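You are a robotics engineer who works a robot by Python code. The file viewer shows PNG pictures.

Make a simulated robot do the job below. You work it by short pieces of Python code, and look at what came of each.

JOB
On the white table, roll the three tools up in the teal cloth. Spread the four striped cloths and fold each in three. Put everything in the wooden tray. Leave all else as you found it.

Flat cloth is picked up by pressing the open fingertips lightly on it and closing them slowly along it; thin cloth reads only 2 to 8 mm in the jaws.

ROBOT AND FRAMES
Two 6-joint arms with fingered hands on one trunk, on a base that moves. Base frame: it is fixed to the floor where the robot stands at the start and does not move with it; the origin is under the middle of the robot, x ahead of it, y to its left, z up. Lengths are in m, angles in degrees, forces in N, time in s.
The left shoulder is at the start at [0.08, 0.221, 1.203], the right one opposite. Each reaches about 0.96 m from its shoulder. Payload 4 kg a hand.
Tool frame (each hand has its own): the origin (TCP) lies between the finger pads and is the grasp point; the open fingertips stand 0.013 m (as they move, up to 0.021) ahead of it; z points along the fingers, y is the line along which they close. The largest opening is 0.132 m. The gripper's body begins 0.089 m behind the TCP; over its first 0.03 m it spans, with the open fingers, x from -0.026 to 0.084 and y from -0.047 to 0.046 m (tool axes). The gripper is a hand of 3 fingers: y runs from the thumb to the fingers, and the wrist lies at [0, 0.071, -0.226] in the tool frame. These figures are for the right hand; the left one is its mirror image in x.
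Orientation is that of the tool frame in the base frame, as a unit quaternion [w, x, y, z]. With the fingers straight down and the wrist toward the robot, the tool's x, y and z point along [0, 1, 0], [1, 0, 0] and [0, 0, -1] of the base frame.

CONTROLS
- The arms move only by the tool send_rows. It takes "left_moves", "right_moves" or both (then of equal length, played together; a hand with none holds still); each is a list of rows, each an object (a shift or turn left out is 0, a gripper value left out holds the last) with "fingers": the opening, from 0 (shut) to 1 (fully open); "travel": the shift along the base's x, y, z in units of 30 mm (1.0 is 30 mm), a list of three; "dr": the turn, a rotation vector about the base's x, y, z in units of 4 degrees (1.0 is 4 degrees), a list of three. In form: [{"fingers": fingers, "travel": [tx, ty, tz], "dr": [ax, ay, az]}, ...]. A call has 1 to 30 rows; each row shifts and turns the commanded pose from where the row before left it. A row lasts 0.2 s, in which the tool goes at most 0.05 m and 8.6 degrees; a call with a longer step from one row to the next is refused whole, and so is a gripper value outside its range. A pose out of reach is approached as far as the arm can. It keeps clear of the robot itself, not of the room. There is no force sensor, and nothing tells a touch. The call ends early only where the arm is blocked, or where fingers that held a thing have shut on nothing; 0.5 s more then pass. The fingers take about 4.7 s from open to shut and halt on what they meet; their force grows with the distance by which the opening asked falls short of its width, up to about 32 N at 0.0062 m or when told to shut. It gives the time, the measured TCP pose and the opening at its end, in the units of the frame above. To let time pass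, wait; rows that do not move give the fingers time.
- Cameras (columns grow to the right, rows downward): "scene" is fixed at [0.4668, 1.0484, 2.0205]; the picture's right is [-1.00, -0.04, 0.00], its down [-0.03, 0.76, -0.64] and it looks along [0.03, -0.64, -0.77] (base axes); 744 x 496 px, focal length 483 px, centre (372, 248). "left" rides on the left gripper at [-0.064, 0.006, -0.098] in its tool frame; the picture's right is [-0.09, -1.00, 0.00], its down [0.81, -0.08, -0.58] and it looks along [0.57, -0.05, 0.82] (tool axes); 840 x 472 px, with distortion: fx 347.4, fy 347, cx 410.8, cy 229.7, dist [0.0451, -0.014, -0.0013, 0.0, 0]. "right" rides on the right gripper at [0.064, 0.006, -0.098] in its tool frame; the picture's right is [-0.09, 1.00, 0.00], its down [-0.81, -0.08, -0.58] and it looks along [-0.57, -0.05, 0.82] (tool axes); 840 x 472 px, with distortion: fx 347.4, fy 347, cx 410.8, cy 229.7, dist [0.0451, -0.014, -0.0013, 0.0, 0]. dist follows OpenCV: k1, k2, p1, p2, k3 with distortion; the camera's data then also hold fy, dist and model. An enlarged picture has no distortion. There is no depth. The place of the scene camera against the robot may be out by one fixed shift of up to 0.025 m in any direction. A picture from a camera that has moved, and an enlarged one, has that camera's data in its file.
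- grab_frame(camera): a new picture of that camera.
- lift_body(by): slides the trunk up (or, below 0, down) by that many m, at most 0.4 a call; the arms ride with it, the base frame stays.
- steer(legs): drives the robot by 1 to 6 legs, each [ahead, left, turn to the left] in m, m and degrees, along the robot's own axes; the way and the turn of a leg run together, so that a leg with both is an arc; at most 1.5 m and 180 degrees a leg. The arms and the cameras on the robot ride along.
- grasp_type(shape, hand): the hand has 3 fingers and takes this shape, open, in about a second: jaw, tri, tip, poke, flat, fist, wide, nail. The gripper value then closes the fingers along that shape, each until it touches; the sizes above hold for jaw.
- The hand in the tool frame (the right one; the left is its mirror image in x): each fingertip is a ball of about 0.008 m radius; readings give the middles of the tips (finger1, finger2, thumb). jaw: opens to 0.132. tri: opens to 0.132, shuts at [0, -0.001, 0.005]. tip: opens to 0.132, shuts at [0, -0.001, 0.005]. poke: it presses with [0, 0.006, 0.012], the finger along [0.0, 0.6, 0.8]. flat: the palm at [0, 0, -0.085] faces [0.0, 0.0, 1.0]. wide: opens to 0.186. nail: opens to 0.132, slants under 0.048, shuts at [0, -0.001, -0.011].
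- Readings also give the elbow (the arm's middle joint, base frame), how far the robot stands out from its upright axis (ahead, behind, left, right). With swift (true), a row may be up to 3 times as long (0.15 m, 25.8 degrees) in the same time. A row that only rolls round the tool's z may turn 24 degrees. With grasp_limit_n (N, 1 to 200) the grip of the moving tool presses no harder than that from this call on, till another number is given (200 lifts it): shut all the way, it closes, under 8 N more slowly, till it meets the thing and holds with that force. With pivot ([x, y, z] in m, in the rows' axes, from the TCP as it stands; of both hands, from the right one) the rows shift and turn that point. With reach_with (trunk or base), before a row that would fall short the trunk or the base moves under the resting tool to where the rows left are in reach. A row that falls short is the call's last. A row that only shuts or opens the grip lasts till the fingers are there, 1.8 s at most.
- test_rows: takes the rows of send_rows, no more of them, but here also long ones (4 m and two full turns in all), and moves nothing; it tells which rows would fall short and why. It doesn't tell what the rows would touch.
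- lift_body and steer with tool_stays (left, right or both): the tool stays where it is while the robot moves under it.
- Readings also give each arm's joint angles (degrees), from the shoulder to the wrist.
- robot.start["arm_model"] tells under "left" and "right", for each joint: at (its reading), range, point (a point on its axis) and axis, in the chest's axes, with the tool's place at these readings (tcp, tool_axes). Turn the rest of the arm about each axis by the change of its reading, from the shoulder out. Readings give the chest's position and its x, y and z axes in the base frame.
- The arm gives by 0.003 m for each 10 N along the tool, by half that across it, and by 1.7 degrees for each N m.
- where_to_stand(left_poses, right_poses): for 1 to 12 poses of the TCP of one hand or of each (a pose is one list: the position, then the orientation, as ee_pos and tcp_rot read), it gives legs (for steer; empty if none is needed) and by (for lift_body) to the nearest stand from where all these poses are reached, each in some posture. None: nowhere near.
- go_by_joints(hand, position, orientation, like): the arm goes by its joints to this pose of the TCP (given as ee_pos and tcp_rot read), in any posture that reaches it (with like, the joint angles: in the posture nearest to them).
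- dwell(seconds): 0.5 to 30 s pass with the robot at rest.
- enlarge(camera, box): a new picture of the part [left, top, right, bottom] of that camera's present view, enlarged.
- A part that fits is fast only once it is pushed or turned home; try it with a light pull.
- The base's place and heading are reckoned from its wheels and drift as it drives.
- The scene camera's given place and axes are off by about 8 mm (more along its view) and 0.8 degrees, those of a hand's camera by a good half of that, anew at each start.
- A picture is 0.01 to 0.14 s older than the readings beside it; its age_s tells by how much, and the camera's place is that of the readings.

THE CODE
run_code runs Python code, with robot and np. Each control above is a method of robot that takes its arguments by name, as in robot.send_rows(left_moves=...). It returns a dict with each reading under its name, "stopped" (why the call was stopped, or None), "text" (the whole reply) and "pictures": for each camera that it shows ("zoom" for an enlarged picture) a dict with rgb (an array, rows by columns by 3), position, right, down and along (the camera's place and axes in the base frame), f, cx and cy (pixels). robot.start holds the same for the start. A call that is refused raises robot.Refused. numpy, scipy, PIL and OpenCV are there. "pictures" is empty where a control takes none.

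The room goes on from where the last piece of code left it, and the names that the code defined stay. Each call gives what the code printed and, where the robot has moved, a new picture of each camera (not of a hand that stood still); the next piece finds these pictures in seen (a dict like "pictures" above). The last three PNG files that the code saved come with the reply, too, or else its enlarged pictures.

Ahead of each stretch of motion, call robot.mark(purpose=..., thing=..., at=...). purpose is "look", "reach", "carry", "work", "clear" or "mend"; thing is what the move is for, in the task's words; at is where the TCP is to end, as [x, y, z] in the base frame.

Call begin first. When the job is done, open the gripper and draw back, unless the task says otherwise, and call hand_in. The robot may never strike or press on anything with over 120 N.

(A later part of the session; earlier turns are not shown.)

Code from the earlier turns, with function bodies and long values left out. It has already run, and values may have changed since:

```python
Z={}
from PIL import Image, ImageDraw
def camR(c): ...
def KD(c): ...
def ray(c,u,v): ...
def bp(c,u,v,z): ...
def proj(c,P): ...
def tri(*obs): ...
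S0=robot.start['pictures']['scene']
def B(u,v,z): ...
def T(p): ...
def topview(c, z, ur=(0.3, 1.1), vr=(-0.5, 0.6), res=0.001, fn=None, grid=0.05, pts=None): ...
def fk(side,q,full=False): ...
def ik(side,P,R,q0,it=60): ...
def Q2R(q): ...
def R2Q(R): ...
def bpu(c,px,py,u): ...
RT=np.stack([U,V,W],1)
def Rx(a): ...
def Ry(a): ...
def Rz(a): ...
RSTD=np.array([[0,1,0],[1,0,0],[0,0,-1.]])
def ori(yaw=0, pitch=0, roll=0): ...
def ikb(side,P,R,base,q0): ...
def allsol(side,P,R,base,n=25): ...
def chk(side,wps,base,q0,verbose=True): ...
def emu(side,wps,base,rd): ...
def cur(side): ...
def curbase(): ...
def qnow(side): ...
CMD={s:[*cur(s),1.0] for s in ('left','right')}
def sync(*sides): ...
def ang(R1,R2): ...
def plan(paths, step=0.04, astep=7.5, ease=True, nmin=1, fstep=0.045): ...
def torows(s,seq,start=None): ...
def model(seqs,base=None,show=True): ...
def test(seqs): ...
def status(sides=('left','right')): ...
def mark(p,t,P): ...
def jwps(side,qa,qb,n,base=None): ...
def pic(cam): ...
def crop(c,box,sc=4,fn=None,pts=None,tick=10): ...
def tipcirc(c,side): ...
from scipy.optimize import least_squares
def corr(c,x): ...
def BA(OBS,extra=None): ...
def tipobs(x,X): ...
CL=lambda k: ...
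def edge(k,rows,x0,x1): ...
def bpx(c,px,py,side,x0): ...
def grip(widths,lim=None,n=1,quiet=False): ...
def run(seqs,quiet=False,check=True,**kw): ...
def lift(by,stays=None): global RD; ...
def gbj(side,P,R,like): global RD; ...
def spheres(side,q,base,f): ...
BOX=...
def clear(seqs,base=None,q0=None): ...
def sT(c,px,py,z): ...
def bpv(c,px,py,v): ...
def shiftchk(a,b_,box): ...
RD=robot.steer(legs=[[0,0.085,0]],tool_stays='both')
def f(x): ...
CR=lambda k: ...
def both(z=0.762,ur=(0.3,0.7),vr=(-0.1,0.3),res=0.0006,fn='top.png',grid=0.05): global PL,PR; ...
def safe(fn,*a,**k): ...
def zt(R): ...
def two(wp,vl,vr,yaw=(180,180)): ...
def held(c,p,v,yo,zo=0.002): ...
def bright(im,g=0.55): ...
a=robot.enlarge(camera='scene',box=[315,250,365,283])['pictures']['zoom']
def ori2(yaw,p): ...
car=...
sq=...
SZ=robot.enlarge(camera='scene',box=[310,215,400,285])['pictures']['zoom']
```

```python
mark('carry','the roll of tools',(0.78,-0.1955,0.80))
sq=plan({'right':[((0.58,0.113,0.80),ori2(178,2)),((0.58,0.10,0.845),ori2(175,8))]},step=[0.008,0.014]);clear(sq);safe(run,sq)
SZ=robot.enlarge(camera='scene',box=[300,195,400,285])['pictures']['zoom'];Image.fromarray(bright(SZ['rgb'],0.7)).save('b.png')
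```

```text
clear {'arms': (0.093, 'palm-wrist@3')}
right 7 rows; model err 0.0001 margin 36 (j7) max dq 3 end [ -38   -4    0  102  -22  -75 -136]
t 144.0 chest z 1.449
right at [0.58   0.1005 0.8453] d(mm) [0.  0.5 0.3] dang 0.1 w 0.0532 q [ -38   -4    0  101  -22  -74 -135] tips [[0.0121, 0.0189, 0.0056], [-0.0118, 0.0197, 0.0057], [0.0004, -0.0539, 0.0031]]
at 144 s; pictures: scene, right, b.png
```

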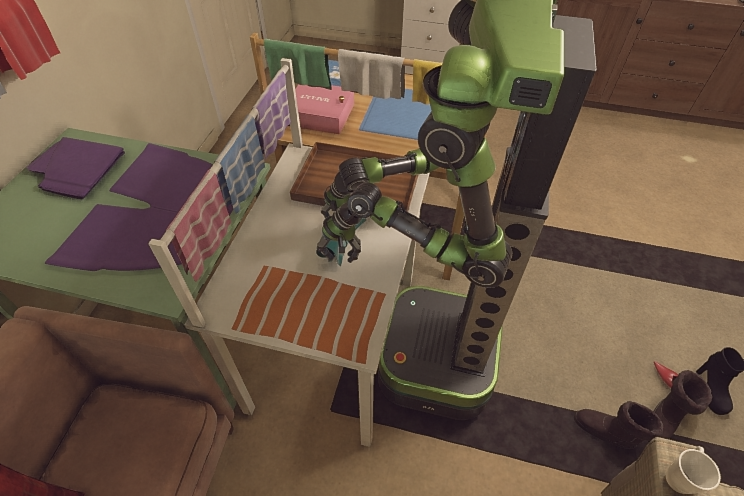

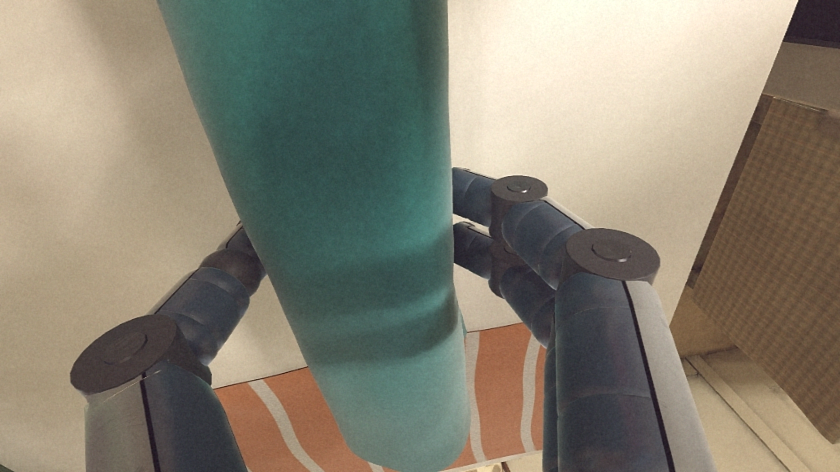

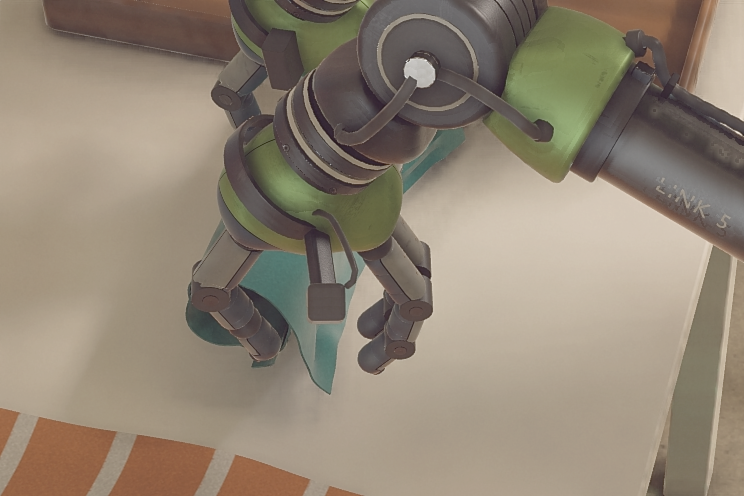

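```python
sq=plan({'right':[((0.595,0.05,0.885),ori2(145,16)),((0.62,-0.02,0.895),ori2(105,24)),((0.67,-0.12,0.89),ori2(52,30)),((0.715,-0.1955,0.865),ori2(0,27))]},step=0.03,astep=6);clear(sq);safe(run,sq)
SZ=robot.enlarge(camera='scene',box=[285,130,385,215])['pictures']['zoom'];Image.fromarray(bright(SZ['rgb'],0.7)).save('b.png')
```

```text
clear {'arms': (0.099, 'wrist-wrist@0')}
right 31 rows; model err 0.0000 margin 2 (j6) max dq 6 end [  10    7    0   94   -3 -113  -11]
t 154.6 chest z 1.449
right at [ 0.7152 -0.1954  0.8645] d(mm) [ 0.2  0.1 -0.5] dang 0.3 w 0.053 q [  10    6    0   93   -2 -112  -12] tips [[0.0121, 0.0189, 0.0056], [-0.0122, 0.0183, 0.0058], [0.0004, -0.0539, 0.0031]]
at 155 s; pictures: scene, right, b.png
```

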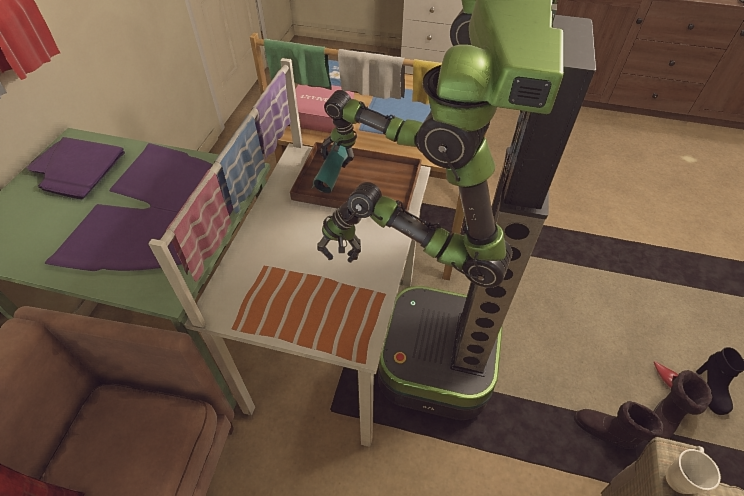

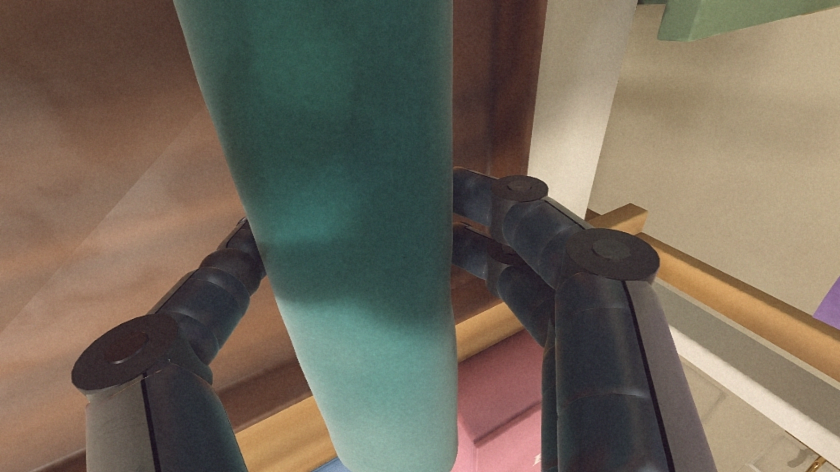

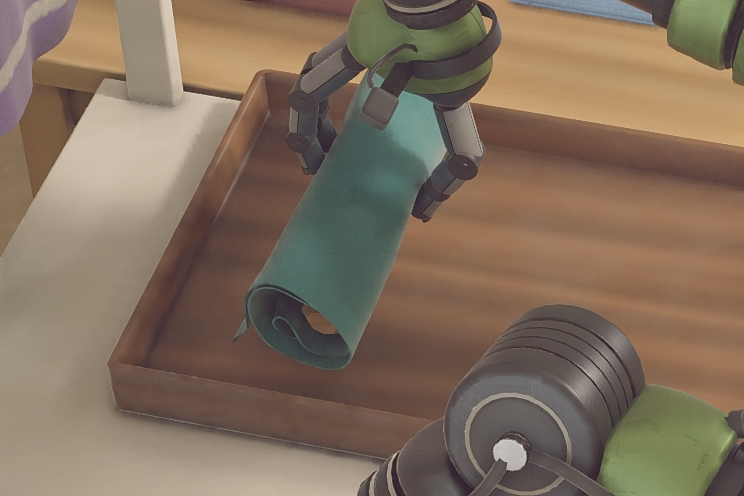

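```python
sq=plan({'right':[((0.718,-0.1955,0.823),ori2(0,24)),((0.745,-0.1955,0.814),ori2(0,21)),((0.772,-0.1955,0.803),ori2(0,15)),((0.786,-0.1955,0.7935),ori2(0,10))]},step=[0.014,0.008,0.008,0.006]);clear(sq);safe(run,sq)
SZ=robot.enlarge(camera='scene',box=[285,130,385,215])['pictures']['zoom'];Image.fromarray(bright(SZ['rgb'],0.7)).save('b.png')
```

```text
clear {'rail': (0.019, 'r.wrist@14'), 'trayF': (0.023, 'r.f2@14'), 'arms': (0.312, 'wrist-elbow@9')}
right 15 rows; model err 0.0001 margin 3 (j6) max dq 6 end [   8   34    0   40   -4 -104   -8]
t 160.0 chest z 1.449
right at [ 0.7864 -0.1955  0.794 ] d(mm) [0.4 0.  0.5] dang 0.2 w 0.0529 q [   8   34    0   40   -4 -104   -8] tips [[0.0121, 0.0189, 0.0056], [-0.0118, 0.019, 0.0064], [0.0004, -0.0539, 0.0031]]
at 160 s; pictures: scene, right, b.png
```

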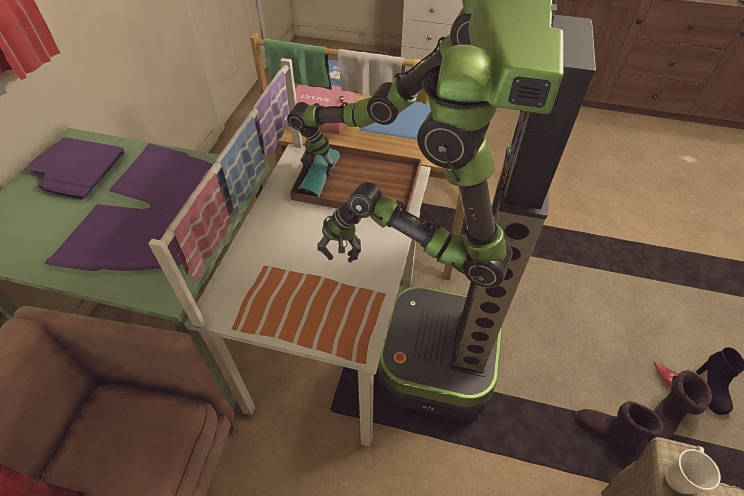

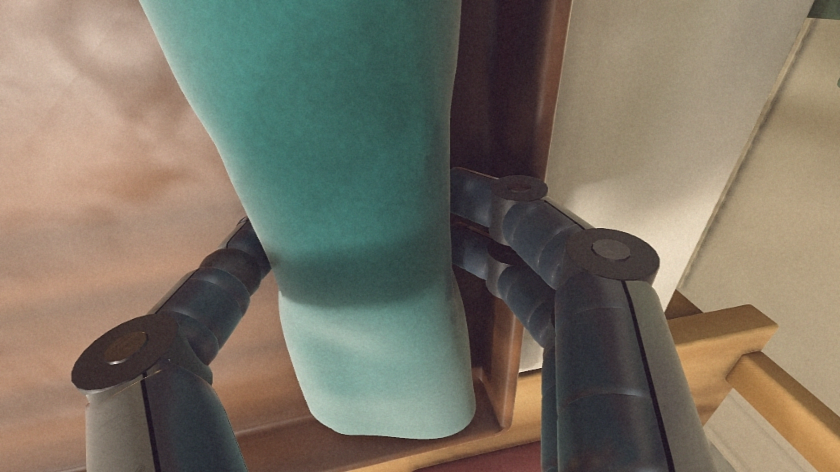

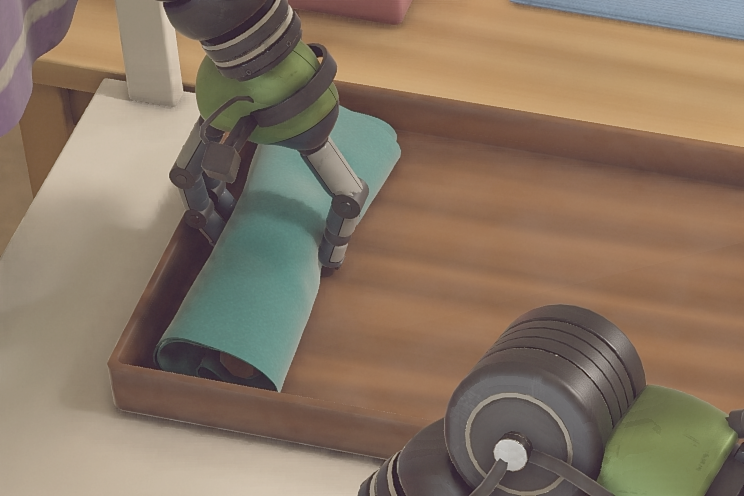

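```python
mark('clear','the roll of tools',(0.73,-0.18,0.88))
CMD['right'][2]=0.05/0.132
sq=plan({'right':[((0.78,-0.1955,0.792),ori2(0,10),0.058),((0.768,-0.1955,0.7915),ori2(0,10),0.068),((0.763,-0.1955,0.7915),ori2(0,10),0.08)]},step=0.004,fstep=0.03,ease=False)
sq['right']+=[sq['right'][-1]]
safe(run,sq)
sq=plan({'right':[((0.757,-0.1955,0.83),ori2(0,17),0.084),((0.725,-0.17,0.875),ori2(12,30),0.08)]},step=[0.014,0.025]);clear(sq);safe(run,sq)
SZ=robot.enlarge(camera='scene',box=[285,130,385,215])['pictures']['zoom'];Image.fromarray(bright(SZ['rgb'],0.7)).save('b.png')
```

```text
right 10 rows; model err 0.0001 margin 7 (j6) max dq 2 end [   8   28    0   50   -4 -108   -9]
t 162.0 chest z 1.449
right at [ 0.7647 -0.1956  0.7911] d(mm) [ 1.7 -0.1 -0.4] dang 0.1 w 0.0794 q [   8   29    0   49   -4 -107   -8] tips [[0.012, 0.0483, 0.0053], [-0.0126, 0.0483, 0.005], [-0.0003, -0.0488, 0.0045]]
clear {'rail': (0.046, 'r.wrist@0'), 'trayF': (0.007, 'r.f2@0'), 'arms': (0.312, 'wrist-elbow@1')}
right 7 rows; model err 0.0000 margin 2 (j6) max dq 9 end [   8    6    0   96   -4 -111  -22]
t 164.4 chest z 1.449
right at [ 0.7261 -0.17    0.8748] d(mm) [ 1.1  0.  -0.2] dang 0.3 w 0.0801 q [   8    6    0   95   -4 -110  -22] tips [[0.012, 0.0483, 0.0053], [-0.0126, 0.0483, 0.005], [-0.0003, -0.0488, 0.0045]]
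at 164 s; pictures: scene, right, b.png
```

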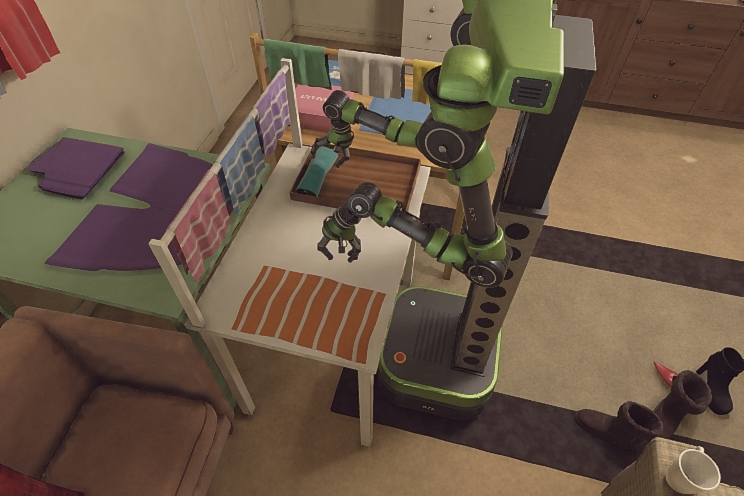

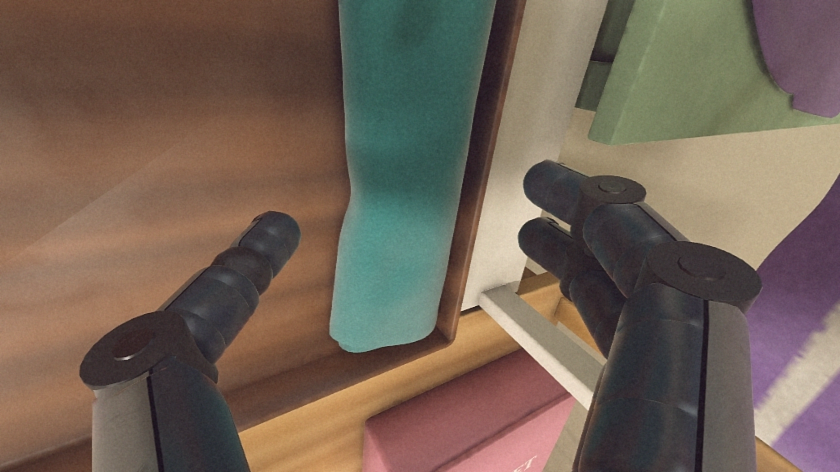

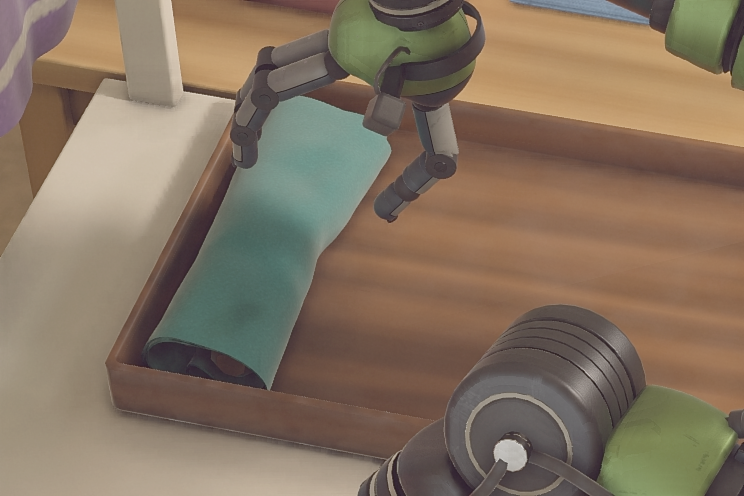

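```python
PR=CR(pic('right'));PL=CL(pic('left'))
# correspondences: table coords (from hand cameras) <-> scene zoom pixels
cs=[((0.4852,-0.2866,0.7815),Z['t'],(549,199)),((0.5095,-0.286,0.7815),Z['t'],(522,196)),((0.5095,-0.198,0.7815),Z['t'],(501,264)),
 ((0.849,0.2385,0.762),Z['b'],(69,297)),((0.850,-0.015,0.762),Z['b'],(177,93)),((0.3878,0.2508,0.762),Z['b'],(586,414)),((0.388,-0.004,0.766),Z['b'],(649,184))]
cs+=[(T(bp(PL,209,43,0.762)) if False else (0.812,0.268,0.762),Z['a'],(282,86))]
def f(x): return np.concatenate([x[:3]/0.02,x[3:]/0.6]+[(proj(corr(c,x),B(*P))[0]-px)/(0.003*c['f']/1.8) for P,c,px in cs])
s=least_squares(f,np.zeros(6),x_scale='jac');XS=s.x;print(XS,np.round(s.fun[6:],1))
CS=lambda c:corr(c,XS)
def sview(z=0.762,ur=(0.3,1.0),vr=(-0.4,0.6),res=0.001,fn='top.png',box=[170,130,440,375]):
    global SC
    SC=CS(robot.enlarge(camera='scene',box=box)['pictures']['zoom']);return topview(SC,z,ur,vr,res,fn=fn)
sview()
S1=CS(S0)
for z in (0.5,0.65): print('side chair corner',T(bp(S1,657,438,z)),T(bp(S1,607,494,z)))
print('boots',T(bp(S1,577,418,0.02)),T(bp(S1,655,365,0.02)),'leg',T(bp(S1,367,446,0)))
```

```text
[ 0.015   0.0133 -0.0221 -0.1432  0.0991  0.0396] [ 0.4  0.1  0.5 -0.2  0.1 -1.  -0.2  0.1 -1.8  0.6  0.3 -0.  -0.3  1.2  1.1 -0.7]
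side chair corner [-0.5092  0.4308  0.5   ] [-0.3486  0.6346  0.5   ]
side chair corner [-0.4369  0.5005  0.65  ] [-0.292   0.6842  0.65  ]
boots [-0.4257  0.2016  0.02  ] [-0.7729 -0.1328  0.02  ] leg [0.4015 0.5177 0.    ]
at 164 s; pictures: top.png
```

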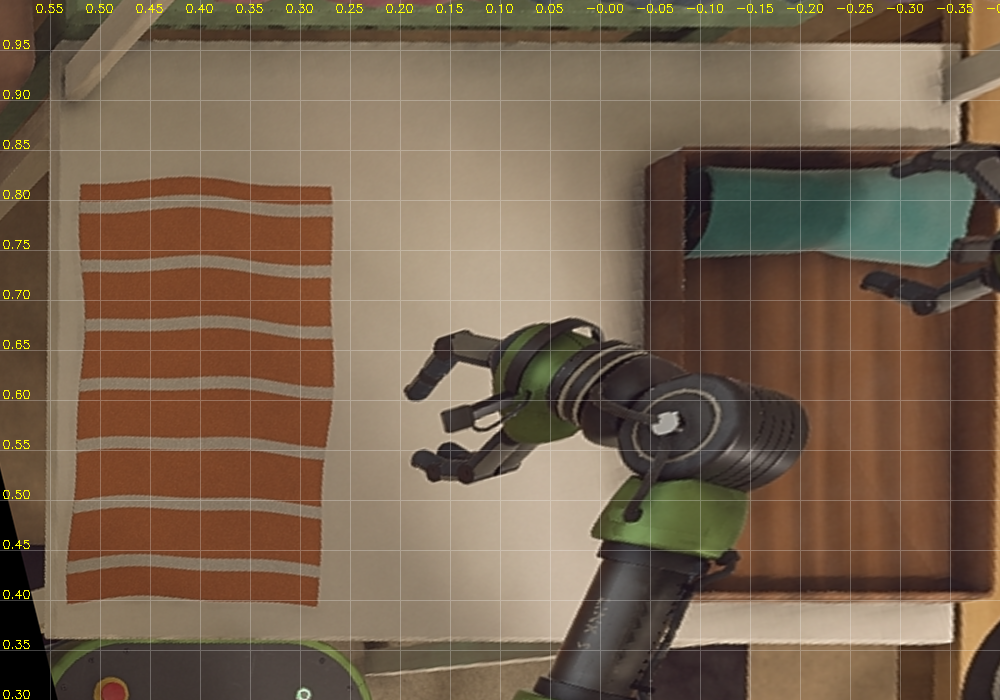

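```python
def steer(du,dv,dh=0,stays=None):
    global RD
    b=curbase();d=Rz(-b[2]-dh/2)@np.array([du,dv,0])
    RD=robot.steer(legs=[[float(d[0]),float(d[1]),float(dh)]],**({'tool_stays':stays} if stays else {}));sync();print('steer',RD['stopped'],np.round(curbase(),3),RD['time_s'])
mark('reach','the far edge of the orange striped cloth',(0.797,0.308,0.805))
steer(-0.096,0.288)
sq=plan({'left':[((0.55,0.55,0.945),ori(191),0.036),((0.66,0.51,0.95),ori(185),0.03),((0.72,0.49,0.955),ori(180,6),0.028),((0.76,0.48,0.955),ori(180,8),0.028)],
 'right':[((0.655,0.16,0.90),ori2(50,26),0.065),((0.69,0.21,0.925),ori2(95,15),0.05),((0.73,0.27,0.945),ori2(140,3),0.036),((0.76,0.308,0.955),ori(180,8),0.028)]},astep=8);clear(sq);test(sq)
```

```text
steer None [ 0.087  0.42  -0.371  1.446] 167.1
clear {'arms': (0.049, 'wrist-wrist@20')}
left 23 rows; model err 0.0001 margin 11 (j7) max dq 5 end [ -18   23    0   84  -15  -61 -160]
right 23 rows; model err 0.0000 margin 3 (j6) max dq 8 end [ -13   21    0   86  -11  -60 -166]
every row is in reach
at 167 s; pictures: scene, right, left
```

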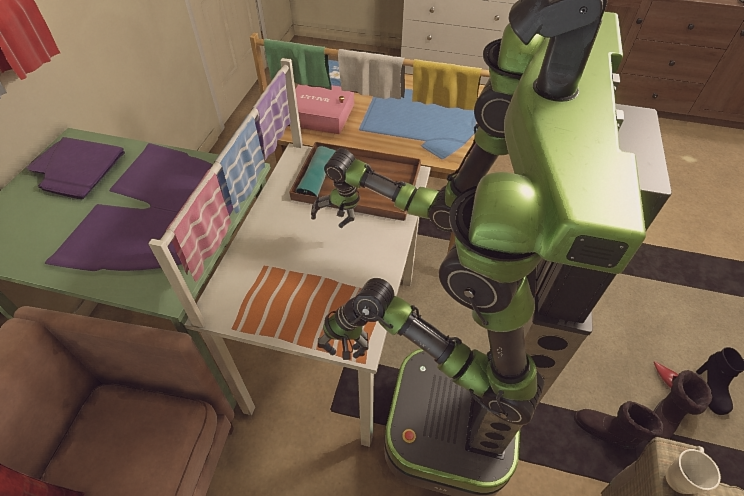

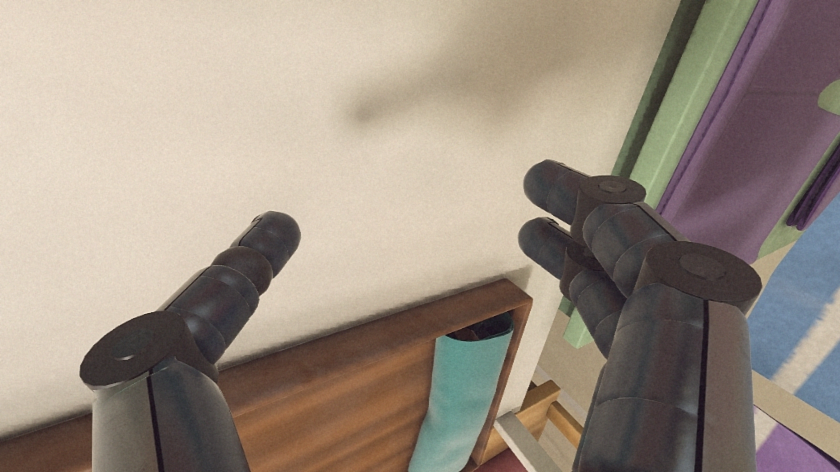

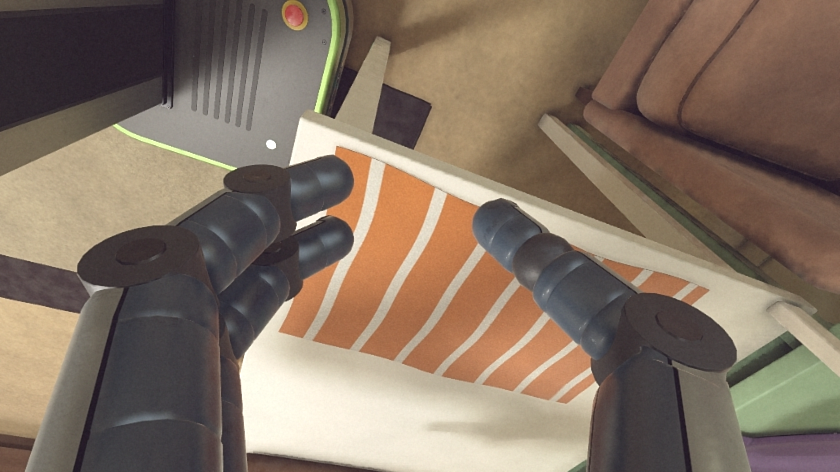

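```python
print(RD['chest axes'],RD['robot x, y, heading'],T([*RD['robot x, y, heading'][:2],0]))
PL=CL(pic('left'));topview(PL,0.762,(0.3,1.0),(0.1,0.65),0.001,fn='top.png');
```

```text
[[0.9786, -0.2057, -0.0011], [0.2057, 0.9784, -0.0206], [0.0053, 0.0199, 0.9998]] [0.1615, 0.3643, -11.9] [0.0856 0.3892 0.    ]
at 167 s; pictures: top.png
```

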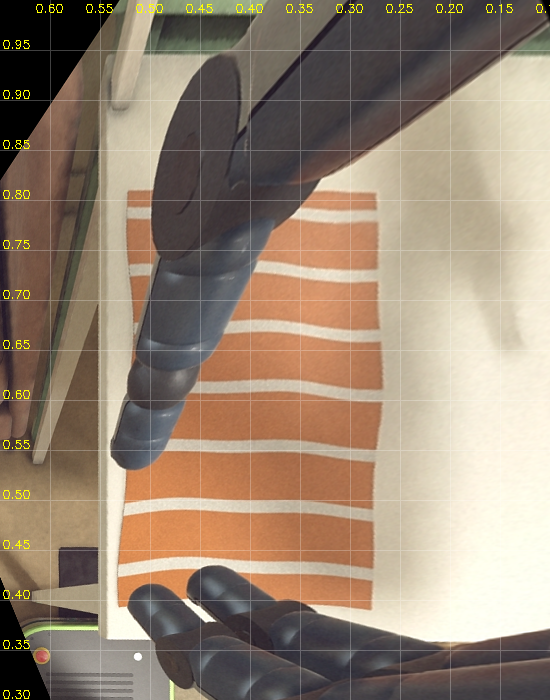

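```python
def curbase():
    c=T(RD['chest position']);A=RT.T@np.array(RD['chest axes']).T;u_,s_,vt=np.linalg.svd(A);A=u_@vt
    return (float(c[0]),float(c[1]),float(np.degrees(np.arctan2(A[1,0],A[0,0]))),float(c[2]),A)
def bR(base): return base[4] if len(base)>4 else Rz(base[2])
def ikb(side,P,R,base,q0):
    Rb=bR(base);return ik(side,Rb.T@(np.array(P)-[base[0],base[1],base[3]]),Rb.T@R,q0)
def steer(du,dv,dh=0,stays=None):
    global RD
    b=curbase();d=Rz(-b[2]-dh/2)@np.array([du,dv,0])
    RD=robot.steer(legs=[[float(d[0]),float(d[1]),float(dh)]],**({'tool_stays':stays} if stays else {}));sync();print('steer',RD['stopped'],np.round(curbase()[:4],3),RD['time_s'])
sq=plan({'left':[((0.55,0.55,0.945),ori(191),0.036),((0.66,0.51,0.95),ori(185),0.03),((0.72,0.49,0.958),ori(180,4),0.028),((0.775,0.483,0.965),ori(180,4),0.028)],
 'right':[((0.655,0.16,0.90),ori2(50,26),0.065),((0.69,0.21,0.925),ori2(95,15),0.05),((0.73,0.27,0.95),ori2(140,3),0.036),((0.775,0.31,0.965),ori(175,4),0.028)]},astep=8);clear(sq);run(sq)
lift(-0.15)
both(z=0.762,ur=(0.6,0.95),vr=(0.2,0.6))
b=curbase()
for s,v,y in (('left',0.485,180),('right',0.315,175)):
    chk(s,[((0.797,v,0.774),ori(y,-1.5)),((0.70,v,0.86),ori(y,20)),((0.575,v,0.785),ori(y,38)),((0.43,v,0.82),ori(y,0)),((0.43,v,0.774),ori(y,0)),((0.53,v,0.86),ori(y,-18)),((0.66,v,0.79),ori(y,-38)),((0.69,v,0.82),ori(y,-33))],b,qnow(s))
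```

```text
clear {'arms': (0.047, 'wrist-wrist@21')}
left 22 rows; model err 0.0001 margin 9 (j7) max dq 5 end [ -16   27    0   79  -13  -65 -163]
right 22 rows; model err 0.0000 margin 3 (j6) max dq 8 end [ -14   27    0   80  -13  -64 -160]
t 172.8 chest z 1.4457
left at [0.7746 0.4811 0.9657] d(mm) [-0.4 -1.9  0.7] dang 0.4 w 0.027 q [ -16   26    0   80  -14  -64 -163] tips [[-0.011, 0.0224, 0.0051], [0.0121, 0.0221, 0.0055], [0.0004, -0.0238, 0.005]]
right at [0.7752 0.308  0.9645] d(mm) [ 0.2 -2.  -0.5] dang 0.4 w 0.0291 q [ -14   26    0   80  -13  -64 -160] tips [[0.0128, 0.0219, 0.0052], [-0.0118, 0.0221, 0.005], [-0.0001, -0.0233, 0.0043]]
lift None [0.1707, 0.3902, 1.2961]
left at [0.7747 0.4808 0.8172] d(mm) [  -0.3   -2.2 -147.8] dang 0.3 w 0.027 q [ -16   26    0   80  -14  -64 -163] tips [[-0.011, 0.0224, 0.0051], [0.0121, 0.0221, 0.0055], [0.0004, -0.0238, 0.005]]
right at [0.7746 0.308  0.8152] d(mm) [  -0.4   -2.  -149.8] dang 0.4 w 0.0291 q [ -14   26    0   80  -13  -64 -160] tips [[0.0128, 0.0219, 0.0052], [-0.0118, 0.0221, 0.005], [-0.0001, -0.0233, 0.0043]]
   [0.797 0.485 0.774] [ -14   34    0   64  -11  -60 -164] err 0.000 elb [0.4  0.58 1.  ] wr [0.73 0.49 1.01]
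   [0.7   0.485 0.86 ] [ -20    9    0  109  -21  -61 -160] err 0.000 elb [0.26 0.6  0.93] wr [0.56 0.49 1.05]
   [0.575 0.485 0.785] [ -34  -19    0  115  -62  -38 -117] err 0.000 elb [0.1  0.69 0.92] wr [0.38 0.49 0.92]
   [0.43  0.485 0.82 ] [ -37  -18    0  136  -24  -85 -148] err 0.000 elb [0.11 0.68 0.92] wr [0.36 0.49 1.05]
   [0.43  0.485 0.774] [ -37  -20    0  129  -24  -77 -145] err 0.000 elb [0.09 0.69 0.93] wr [0.36 0.49 1.  ]
   [0.53  0.485 0.86 ] [ -22    9    0  118   -9 -106 -162] err 0.000 elb [0.26 0.6  0.93] wr [0.53 0.49 1.1 ]
   [0.66  0.485 0.79 ] [ -14   36    0   62   -2  -96 -166] err 0.000 elb [0.41 0.57 1.01] wr [0.74 0.49 1.02]
   [0.69  0.485 0.82 ] [ -14   38    0   63   -3  -95 -166] err 0.000 elb [0.42 0.57 1.02] wr [0.75 0.49 1.05]
   [0.797 0.315 0.774] [ -14   34    0   63  -12  -60 -159] err 0.000 elb [0.4  0.25 1.  ] wr [0.73 0.33 1.  ]
   [0.7   0.315 0.86 ] [ -19    8    0  109  -21  -61 -155] err 0.000 elb [0.25 0.22 0.92] wr [0.56 0.33 1.05]
   [0.575 0.315 0.785] [ -32  -20    0  115  -63  -39 -110] err 0.000 elb [0.09 0.15 0.92] wr [0.38 0.33 0.92]
   [0.43  0.315 0.82 ] [ -34  -19    0  136  -23  -84 -145] err 0.000 elb [0.09 0.15 0.92] wr [0.36 0.33 1.04]
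   [0.43  0.315 0.774] [ -35  -21    0  130  -24  -76 -141] err 0.000 elb [0.08 0.14 0.93] wr [0.36 0.33 1.  ]
   [0.53  0.315 0.86 ] [ -20    8    0  118  -10 -106 -160] err 0.000 elb [0.25 0.23 0.92] wr [0.53 0.33 1.1 ]
   [0.66  0.315 0.79 ] [ -13   36    0   61   -3  -95 -163] err 0.000 elb [0.41 0.25 1.01] wr [0.74 0.33 1.01]
   [0.69  0.315 0.82 ] [ -13   38    0   63   -4  -95 -164] err 0.000 elb [0.42 0.25 1.02] wr [0.75 0.33 1.05]
at 175 s; pictures: scene, right, left, top.png
```

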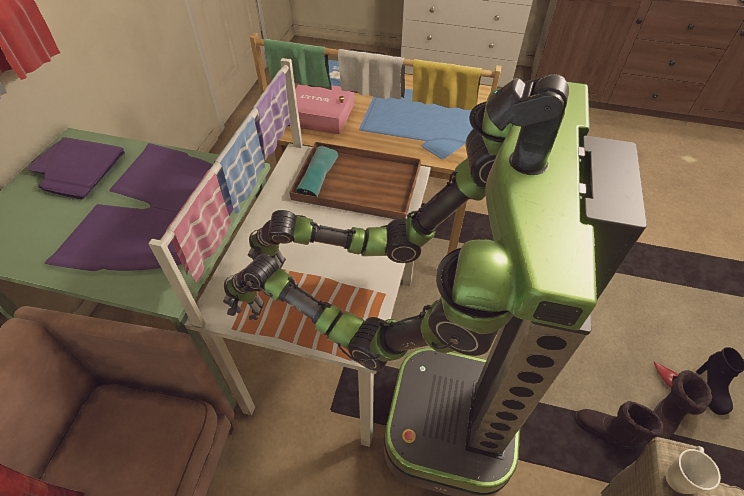

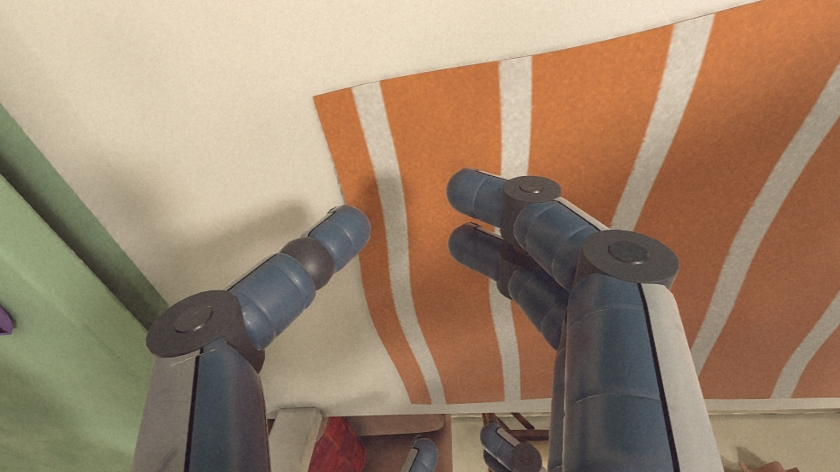

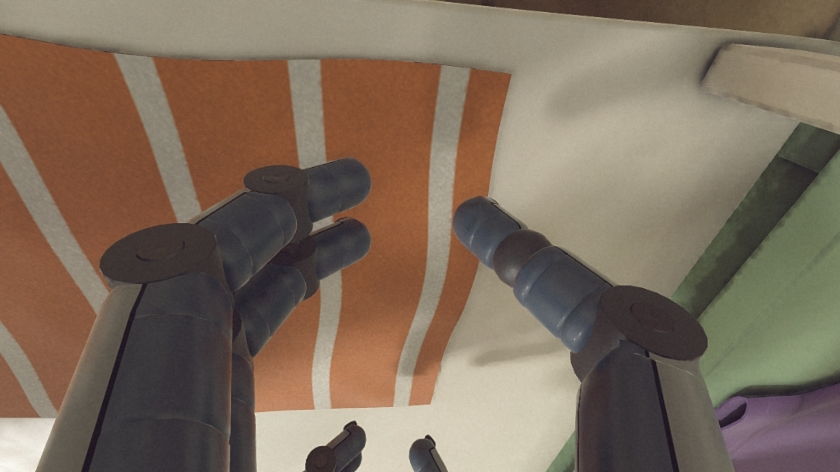

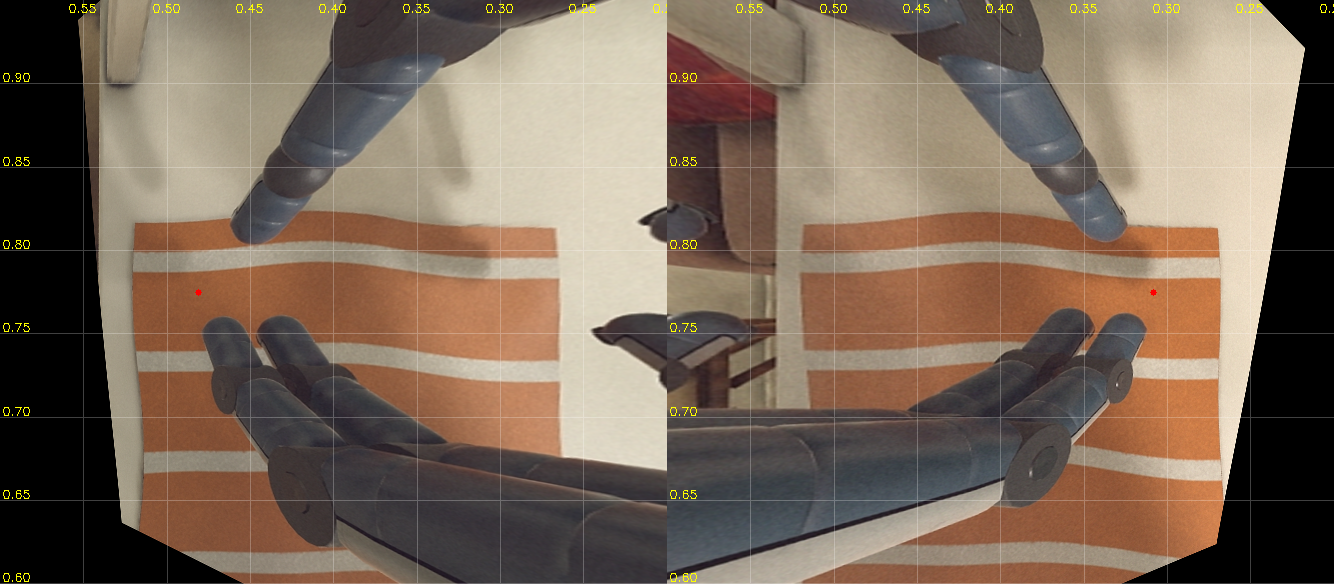

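```python
YAW={'left':180,'right':175}
def pinch(pts,w=0.028,z=0.7733,p=-1.5,lim=20):
    sq=plan({s:[((u,v,z+0.012),ori(YAW[s],p),w),((u,v,z),ori(YAW[s],p),w)] for s,(u,v) in pts.items()},step=[0.016,0.006]);clear(sq);safe(run,sq)
    safe(grip,{s:0 for s in pts},lim)
mark('reach','the far edge of the orange striped cloth',(0.80,0.308,0.7733))
pinch({'left':(0.803,0.481),'right':(0.80,0.308)})
sview(vr=(0.1,0.6),box=[190,220,410,370]);
```

```text
clear {'rail': (0.036, 'l.palmT@3'), 'postL': (0.032, 'l.kt@4'), 'arms': (0.045, 'wrist-wrist@0')}
left 6 rows; model err 0.0001 margin 9 (j7) max dq 7 end [ -14   35    0   61  -12  -59 -163]
right 6 rows; model err 0.0001 margin 12 (j7) max dq 6 end [ -13   34    0   62  -12  -59 -160]
t 176.7 chest z 1.2964
left at [0.8033 0.4809 0.7747] d(mm) [ 0.3 -0.1  1.4] dang 0.5 w 0.0272 q [ -14   34    0   61  -12  -58 -163] tips [[-0.011, 0.0224, 0.0051], [0.0121, 0.0221, 0.0055], [-0.0001, -0.022, 0.0043]]
right at [0.8006 0.3074 0.7743] d(mm) [ 0.6 -0.6  1. ] dang 0.4 w 0.0291 q [ -13   33    0   63  -12  -58 -160] tips [[0.0128, 0.0219, 0.0052], [-0.0118, 0.0221, 0.005], [-0.0001, -0.0233, 0.0043]]
left 1 rows; model err 0.0000 margin 9 (j7) max dq 1 end [ -14   35    0   61  -12  -59 -163]
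right 1 rows; model err 0.0001 margin 12 (j7) max dq 1 end [ -13   34    0   62  -12  -59 -160]
t 179.1 chest z 1.2962
left at [0.8041 0.4804 0.7749] d(mm) [ 1.1 -0.6  1.6] dang 0.4 w 0.0 q [ -14   35    0   61  -12  -58 -163] tips [[-0.012, 0.0027, 0.0041], [0.0125, 0.006, 0.005], [-0.0001, -0.0046, 0.0039]]
right at [0.8007 0.308  0.7747] d(mm) [0.7 0.  1.4] dang 0.4 w 0.0 q [ -13   33    0   63  -11  -59 -160] tips [[0.0128, 0.0056, 0.0049], [-0.012, 0.0049, 0.005], [-0.0001, -0.0063, 0.0042]]
at 179 s; pictures: scene, right, left, top.png
```

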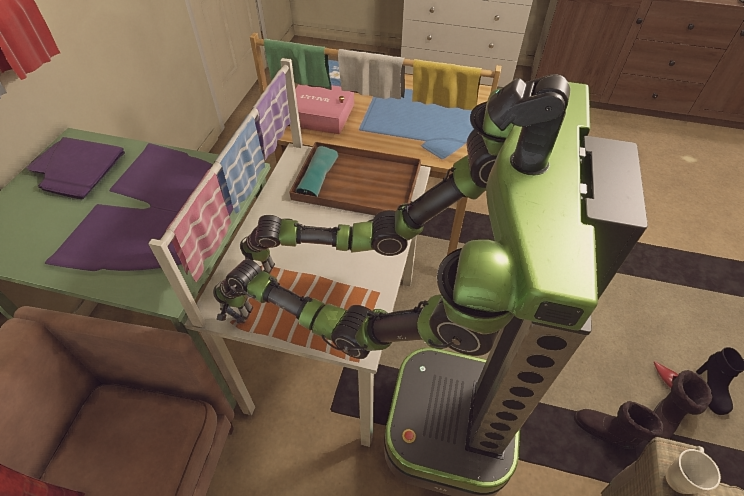

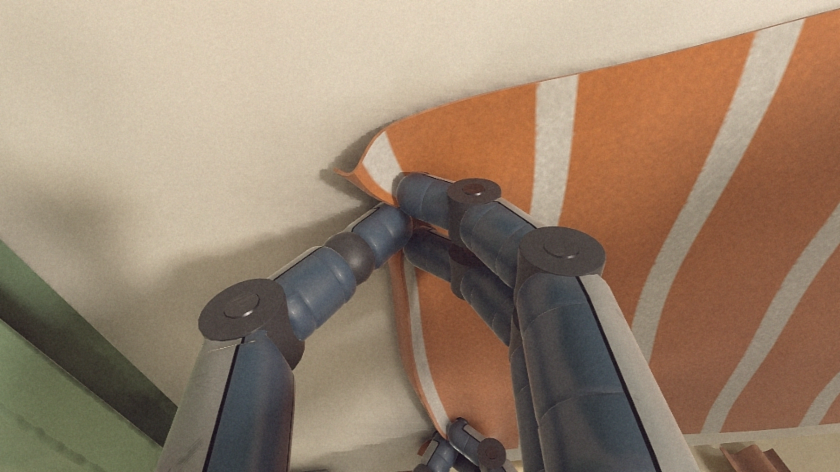

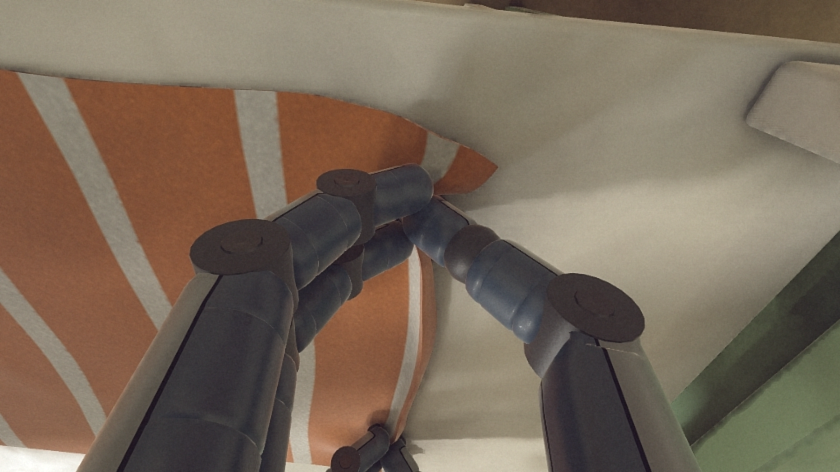

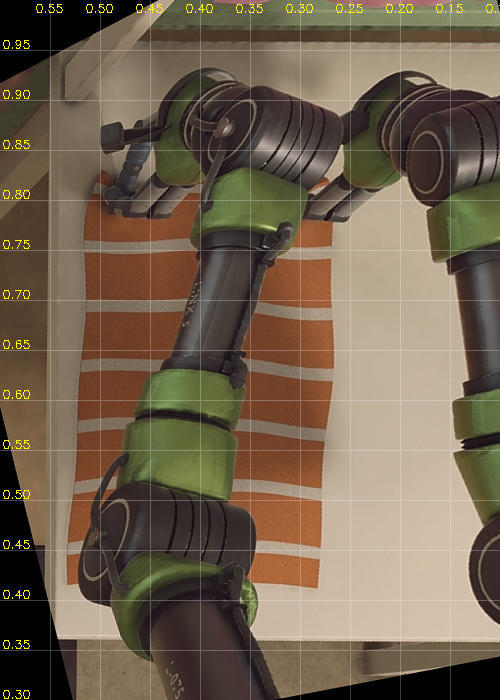

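```python
def fold(u0,u1,vs,dv=0,h=0.085,zend=0.789,pe=38,du=None):
    d=u1-u0;sg=-np.sign(d);du=du or {}
    prof=[(0.03,0.022,3),(0.2,0.8*h,12),(0.47,h,22),(0.76,0.72*h,32),(0.93,None,pe),(1.0,None,pe)]
    P={}
    for s,v in vs.items():
        w=[]
        for i,(t,z,p) in enumerate(prof):
            zz=0.775+z if z is not None else (zend+0.018 if i==4 else zend)
            w.append(((u0+d*t+du.get(s,(0,0))[0]*(1-t)+du.get(s,(0,0))[1]*t,v+dv*t,zz),ori(YAW[s],sg*p),0))
        P[s]=w
    return plan(P,step=[0.012,0.022,0.024,0.024,0.018,0.009],astep=6)
sq=fold(0.80,0.575,{'left':0.481,'right':0.308},dv=0.002,du={'left':(0.003,0.002)});clear(sq)
mark('work','the orange striped cloth',(0.575,0.31,0.789));safe(run,sq)
both(z=0.765,ur=(0.38,0.78),vr=(0.2,0.6))
```

```text
clear {'table': (0.029, 'r.k1@16'), 'rail': (0.039, 'l.palmT@0'), 'postL': (0.038, 'l.kt@0'), 'arms': (0.047, 'wrist-wrist@16')}
left 17 rows; model err 0.0000 margin 9 (j7) max dq 8 end [ -34  -19    0  115  -61  -39 -118]
right 17 rows; model err 0.0001 margin 12 (j7) max dq 8 end [ -31  -20    0  116  -62  -38 -112]
t 183.6 chest z 1.2962
left at [0.5774 0.483  0.7886] d(mm) [ 0.4  0.  -0.4] dang 0.3 w 0.0 q [ -34  -19    0  114  -63  -39 -116] tips [[-0.0123, 0.001, 0.0042], [0.012, 0.0072, 0.0059], [0.0008, -0.0045, 0.0024]]
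right at [0.5753 0.3099 0.7888] d(mm) [ 0.3 -0.1 -0.2] dang 0.3 w 0.0 q [ -31  -20    0  115  -63  -37 -111] tips [[0.0118, 0.0034, 0.0059], [-0.012, 0.0049, 0.005], [0.0, -0.0042, 0.003]]
at 184 s; pictures: scene, right, left, top.png
```

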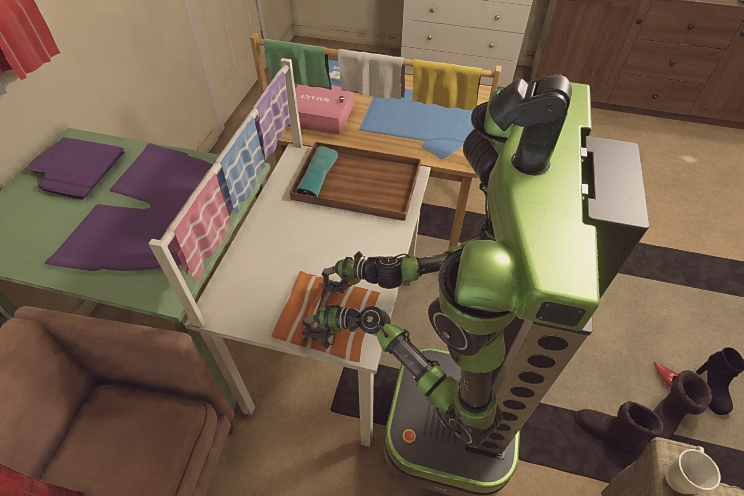

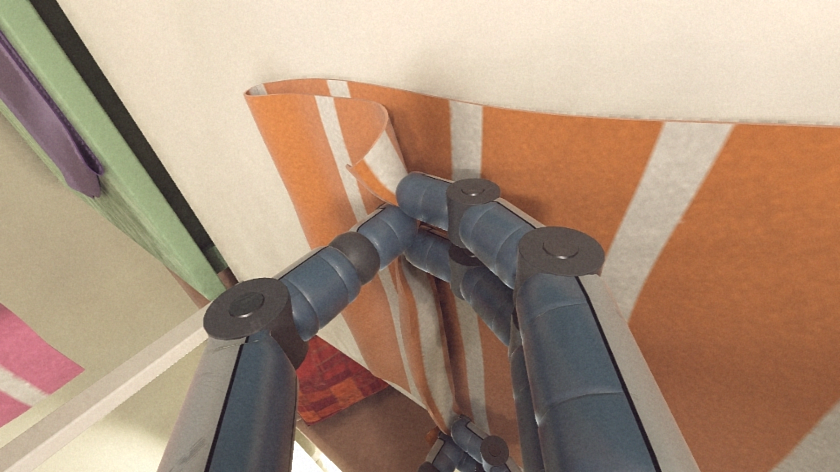

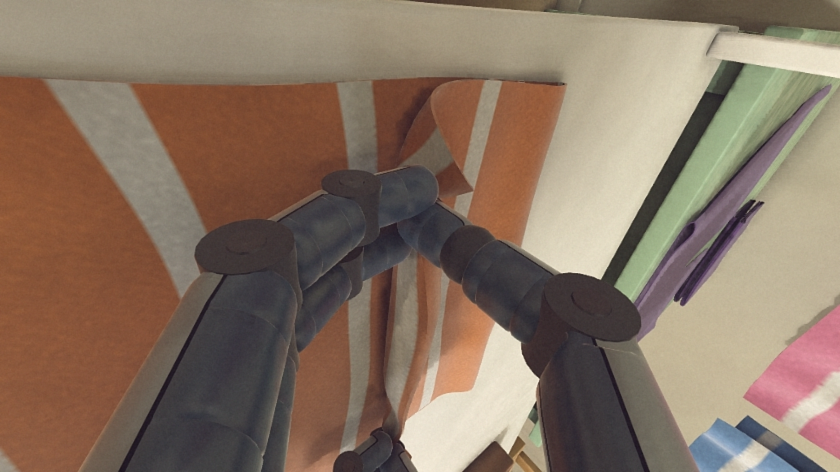

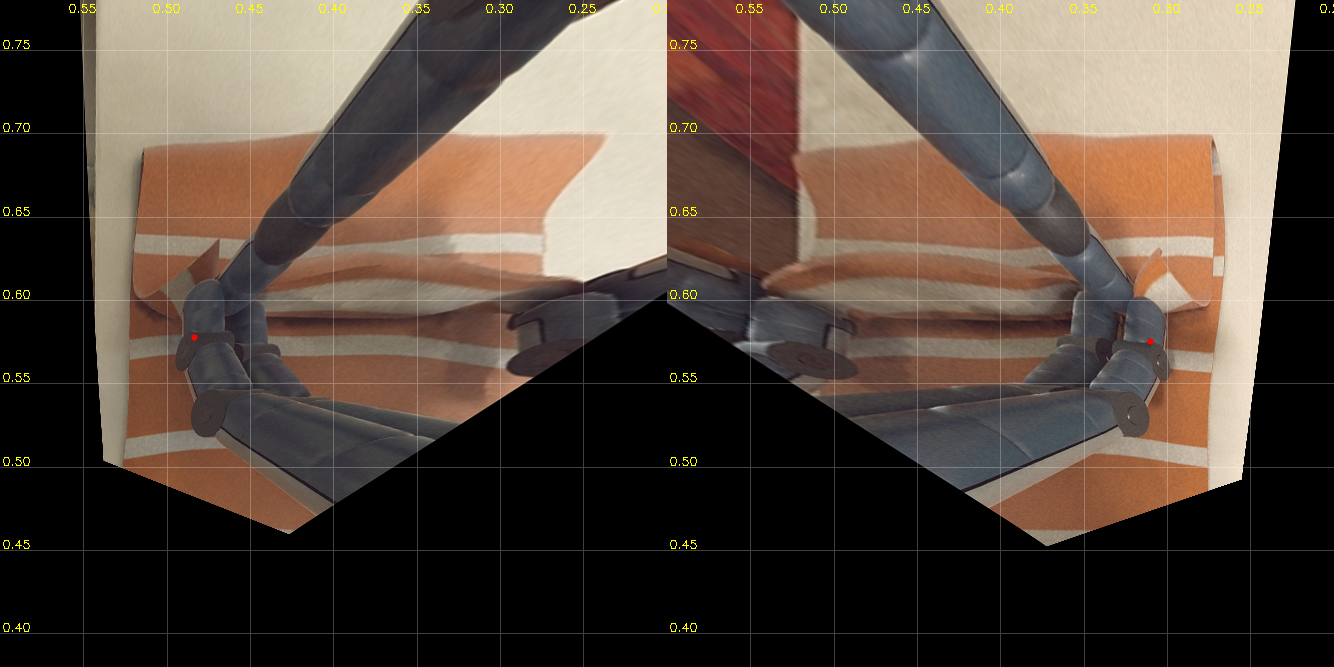

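```python
def release(sg,dest,w=0.028,pe=38):
    # sg=+1: hands pitched forward (withdraw toward robot); dest: side -> (P,R)
    mark('clear','the folded edge',dest['right'][0] if 'right' in dest else dest['left'][0])
    safe(grip,{s:0.022 for s in dest},quiet=True)
    P={}
    for s,(Pd,Rd) in dest.items():
        p=CMD[s][0];P[s]=[(p+[-sg*0.022,0,0.012],ori(YAW[s],sg*(pe-3)),0.026),(p+[-sg*0.05,0,0.045],ori(YAW[s],sg*(pe-14)),w),(Pd,Rd,w)]
    sq=plan(P,step=[0.013,0.02,0.03],astep=6);clear(sq);safe(run,sq)
release(1,{'left':((0.45,0.492,0.815),ori(180,0)),'right':((0.45,0.32,0.815),ori(175,0))})
both(z=0.763,ur=(0.33,0.75),vr=(0.2,0.6))
```

```text
clear {'table': (0.029, 'r.k1@0'), 'arms': (0.046, 'wrist-wrist@9')}
left 10 rows; model err 0.0001 margin 14 (j4) max dq 9 end [ -33  -16    0  133  -21  -83 -151]
right 10 rows; model err 0.0001 margin 14 (j4) max dq 9 end [ -33  -16    0  132  -22  -83 -146]
t 187.2 chest z 1.2962
left at [0.45   0.4923 0.8147] d(mm) [-0.   0.3 -0.3] dang 0.4 w 0.0269 q [ -33  -17    0  133  -21  -82 -151] tips [[-0.0115, 0.0223, 0.005], [0.012, 0.0218, 0.0059], [-0.0007, -0.023, 0.0047]]
right at [0.4499 0.3206 0.8149] d(mm) [-0.1  0.6 -0.1] dang 0.4 w 0.027 q [ -33  -17    0  132  -22  -82 -146] tips [[0.0116, 0.0219, 0.0056], [-0.0124, 0.0223, 0.0049], [0.0, -0.0226, 0.0035]]
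at 187 s; pictures: scene, right, left, top.png
```

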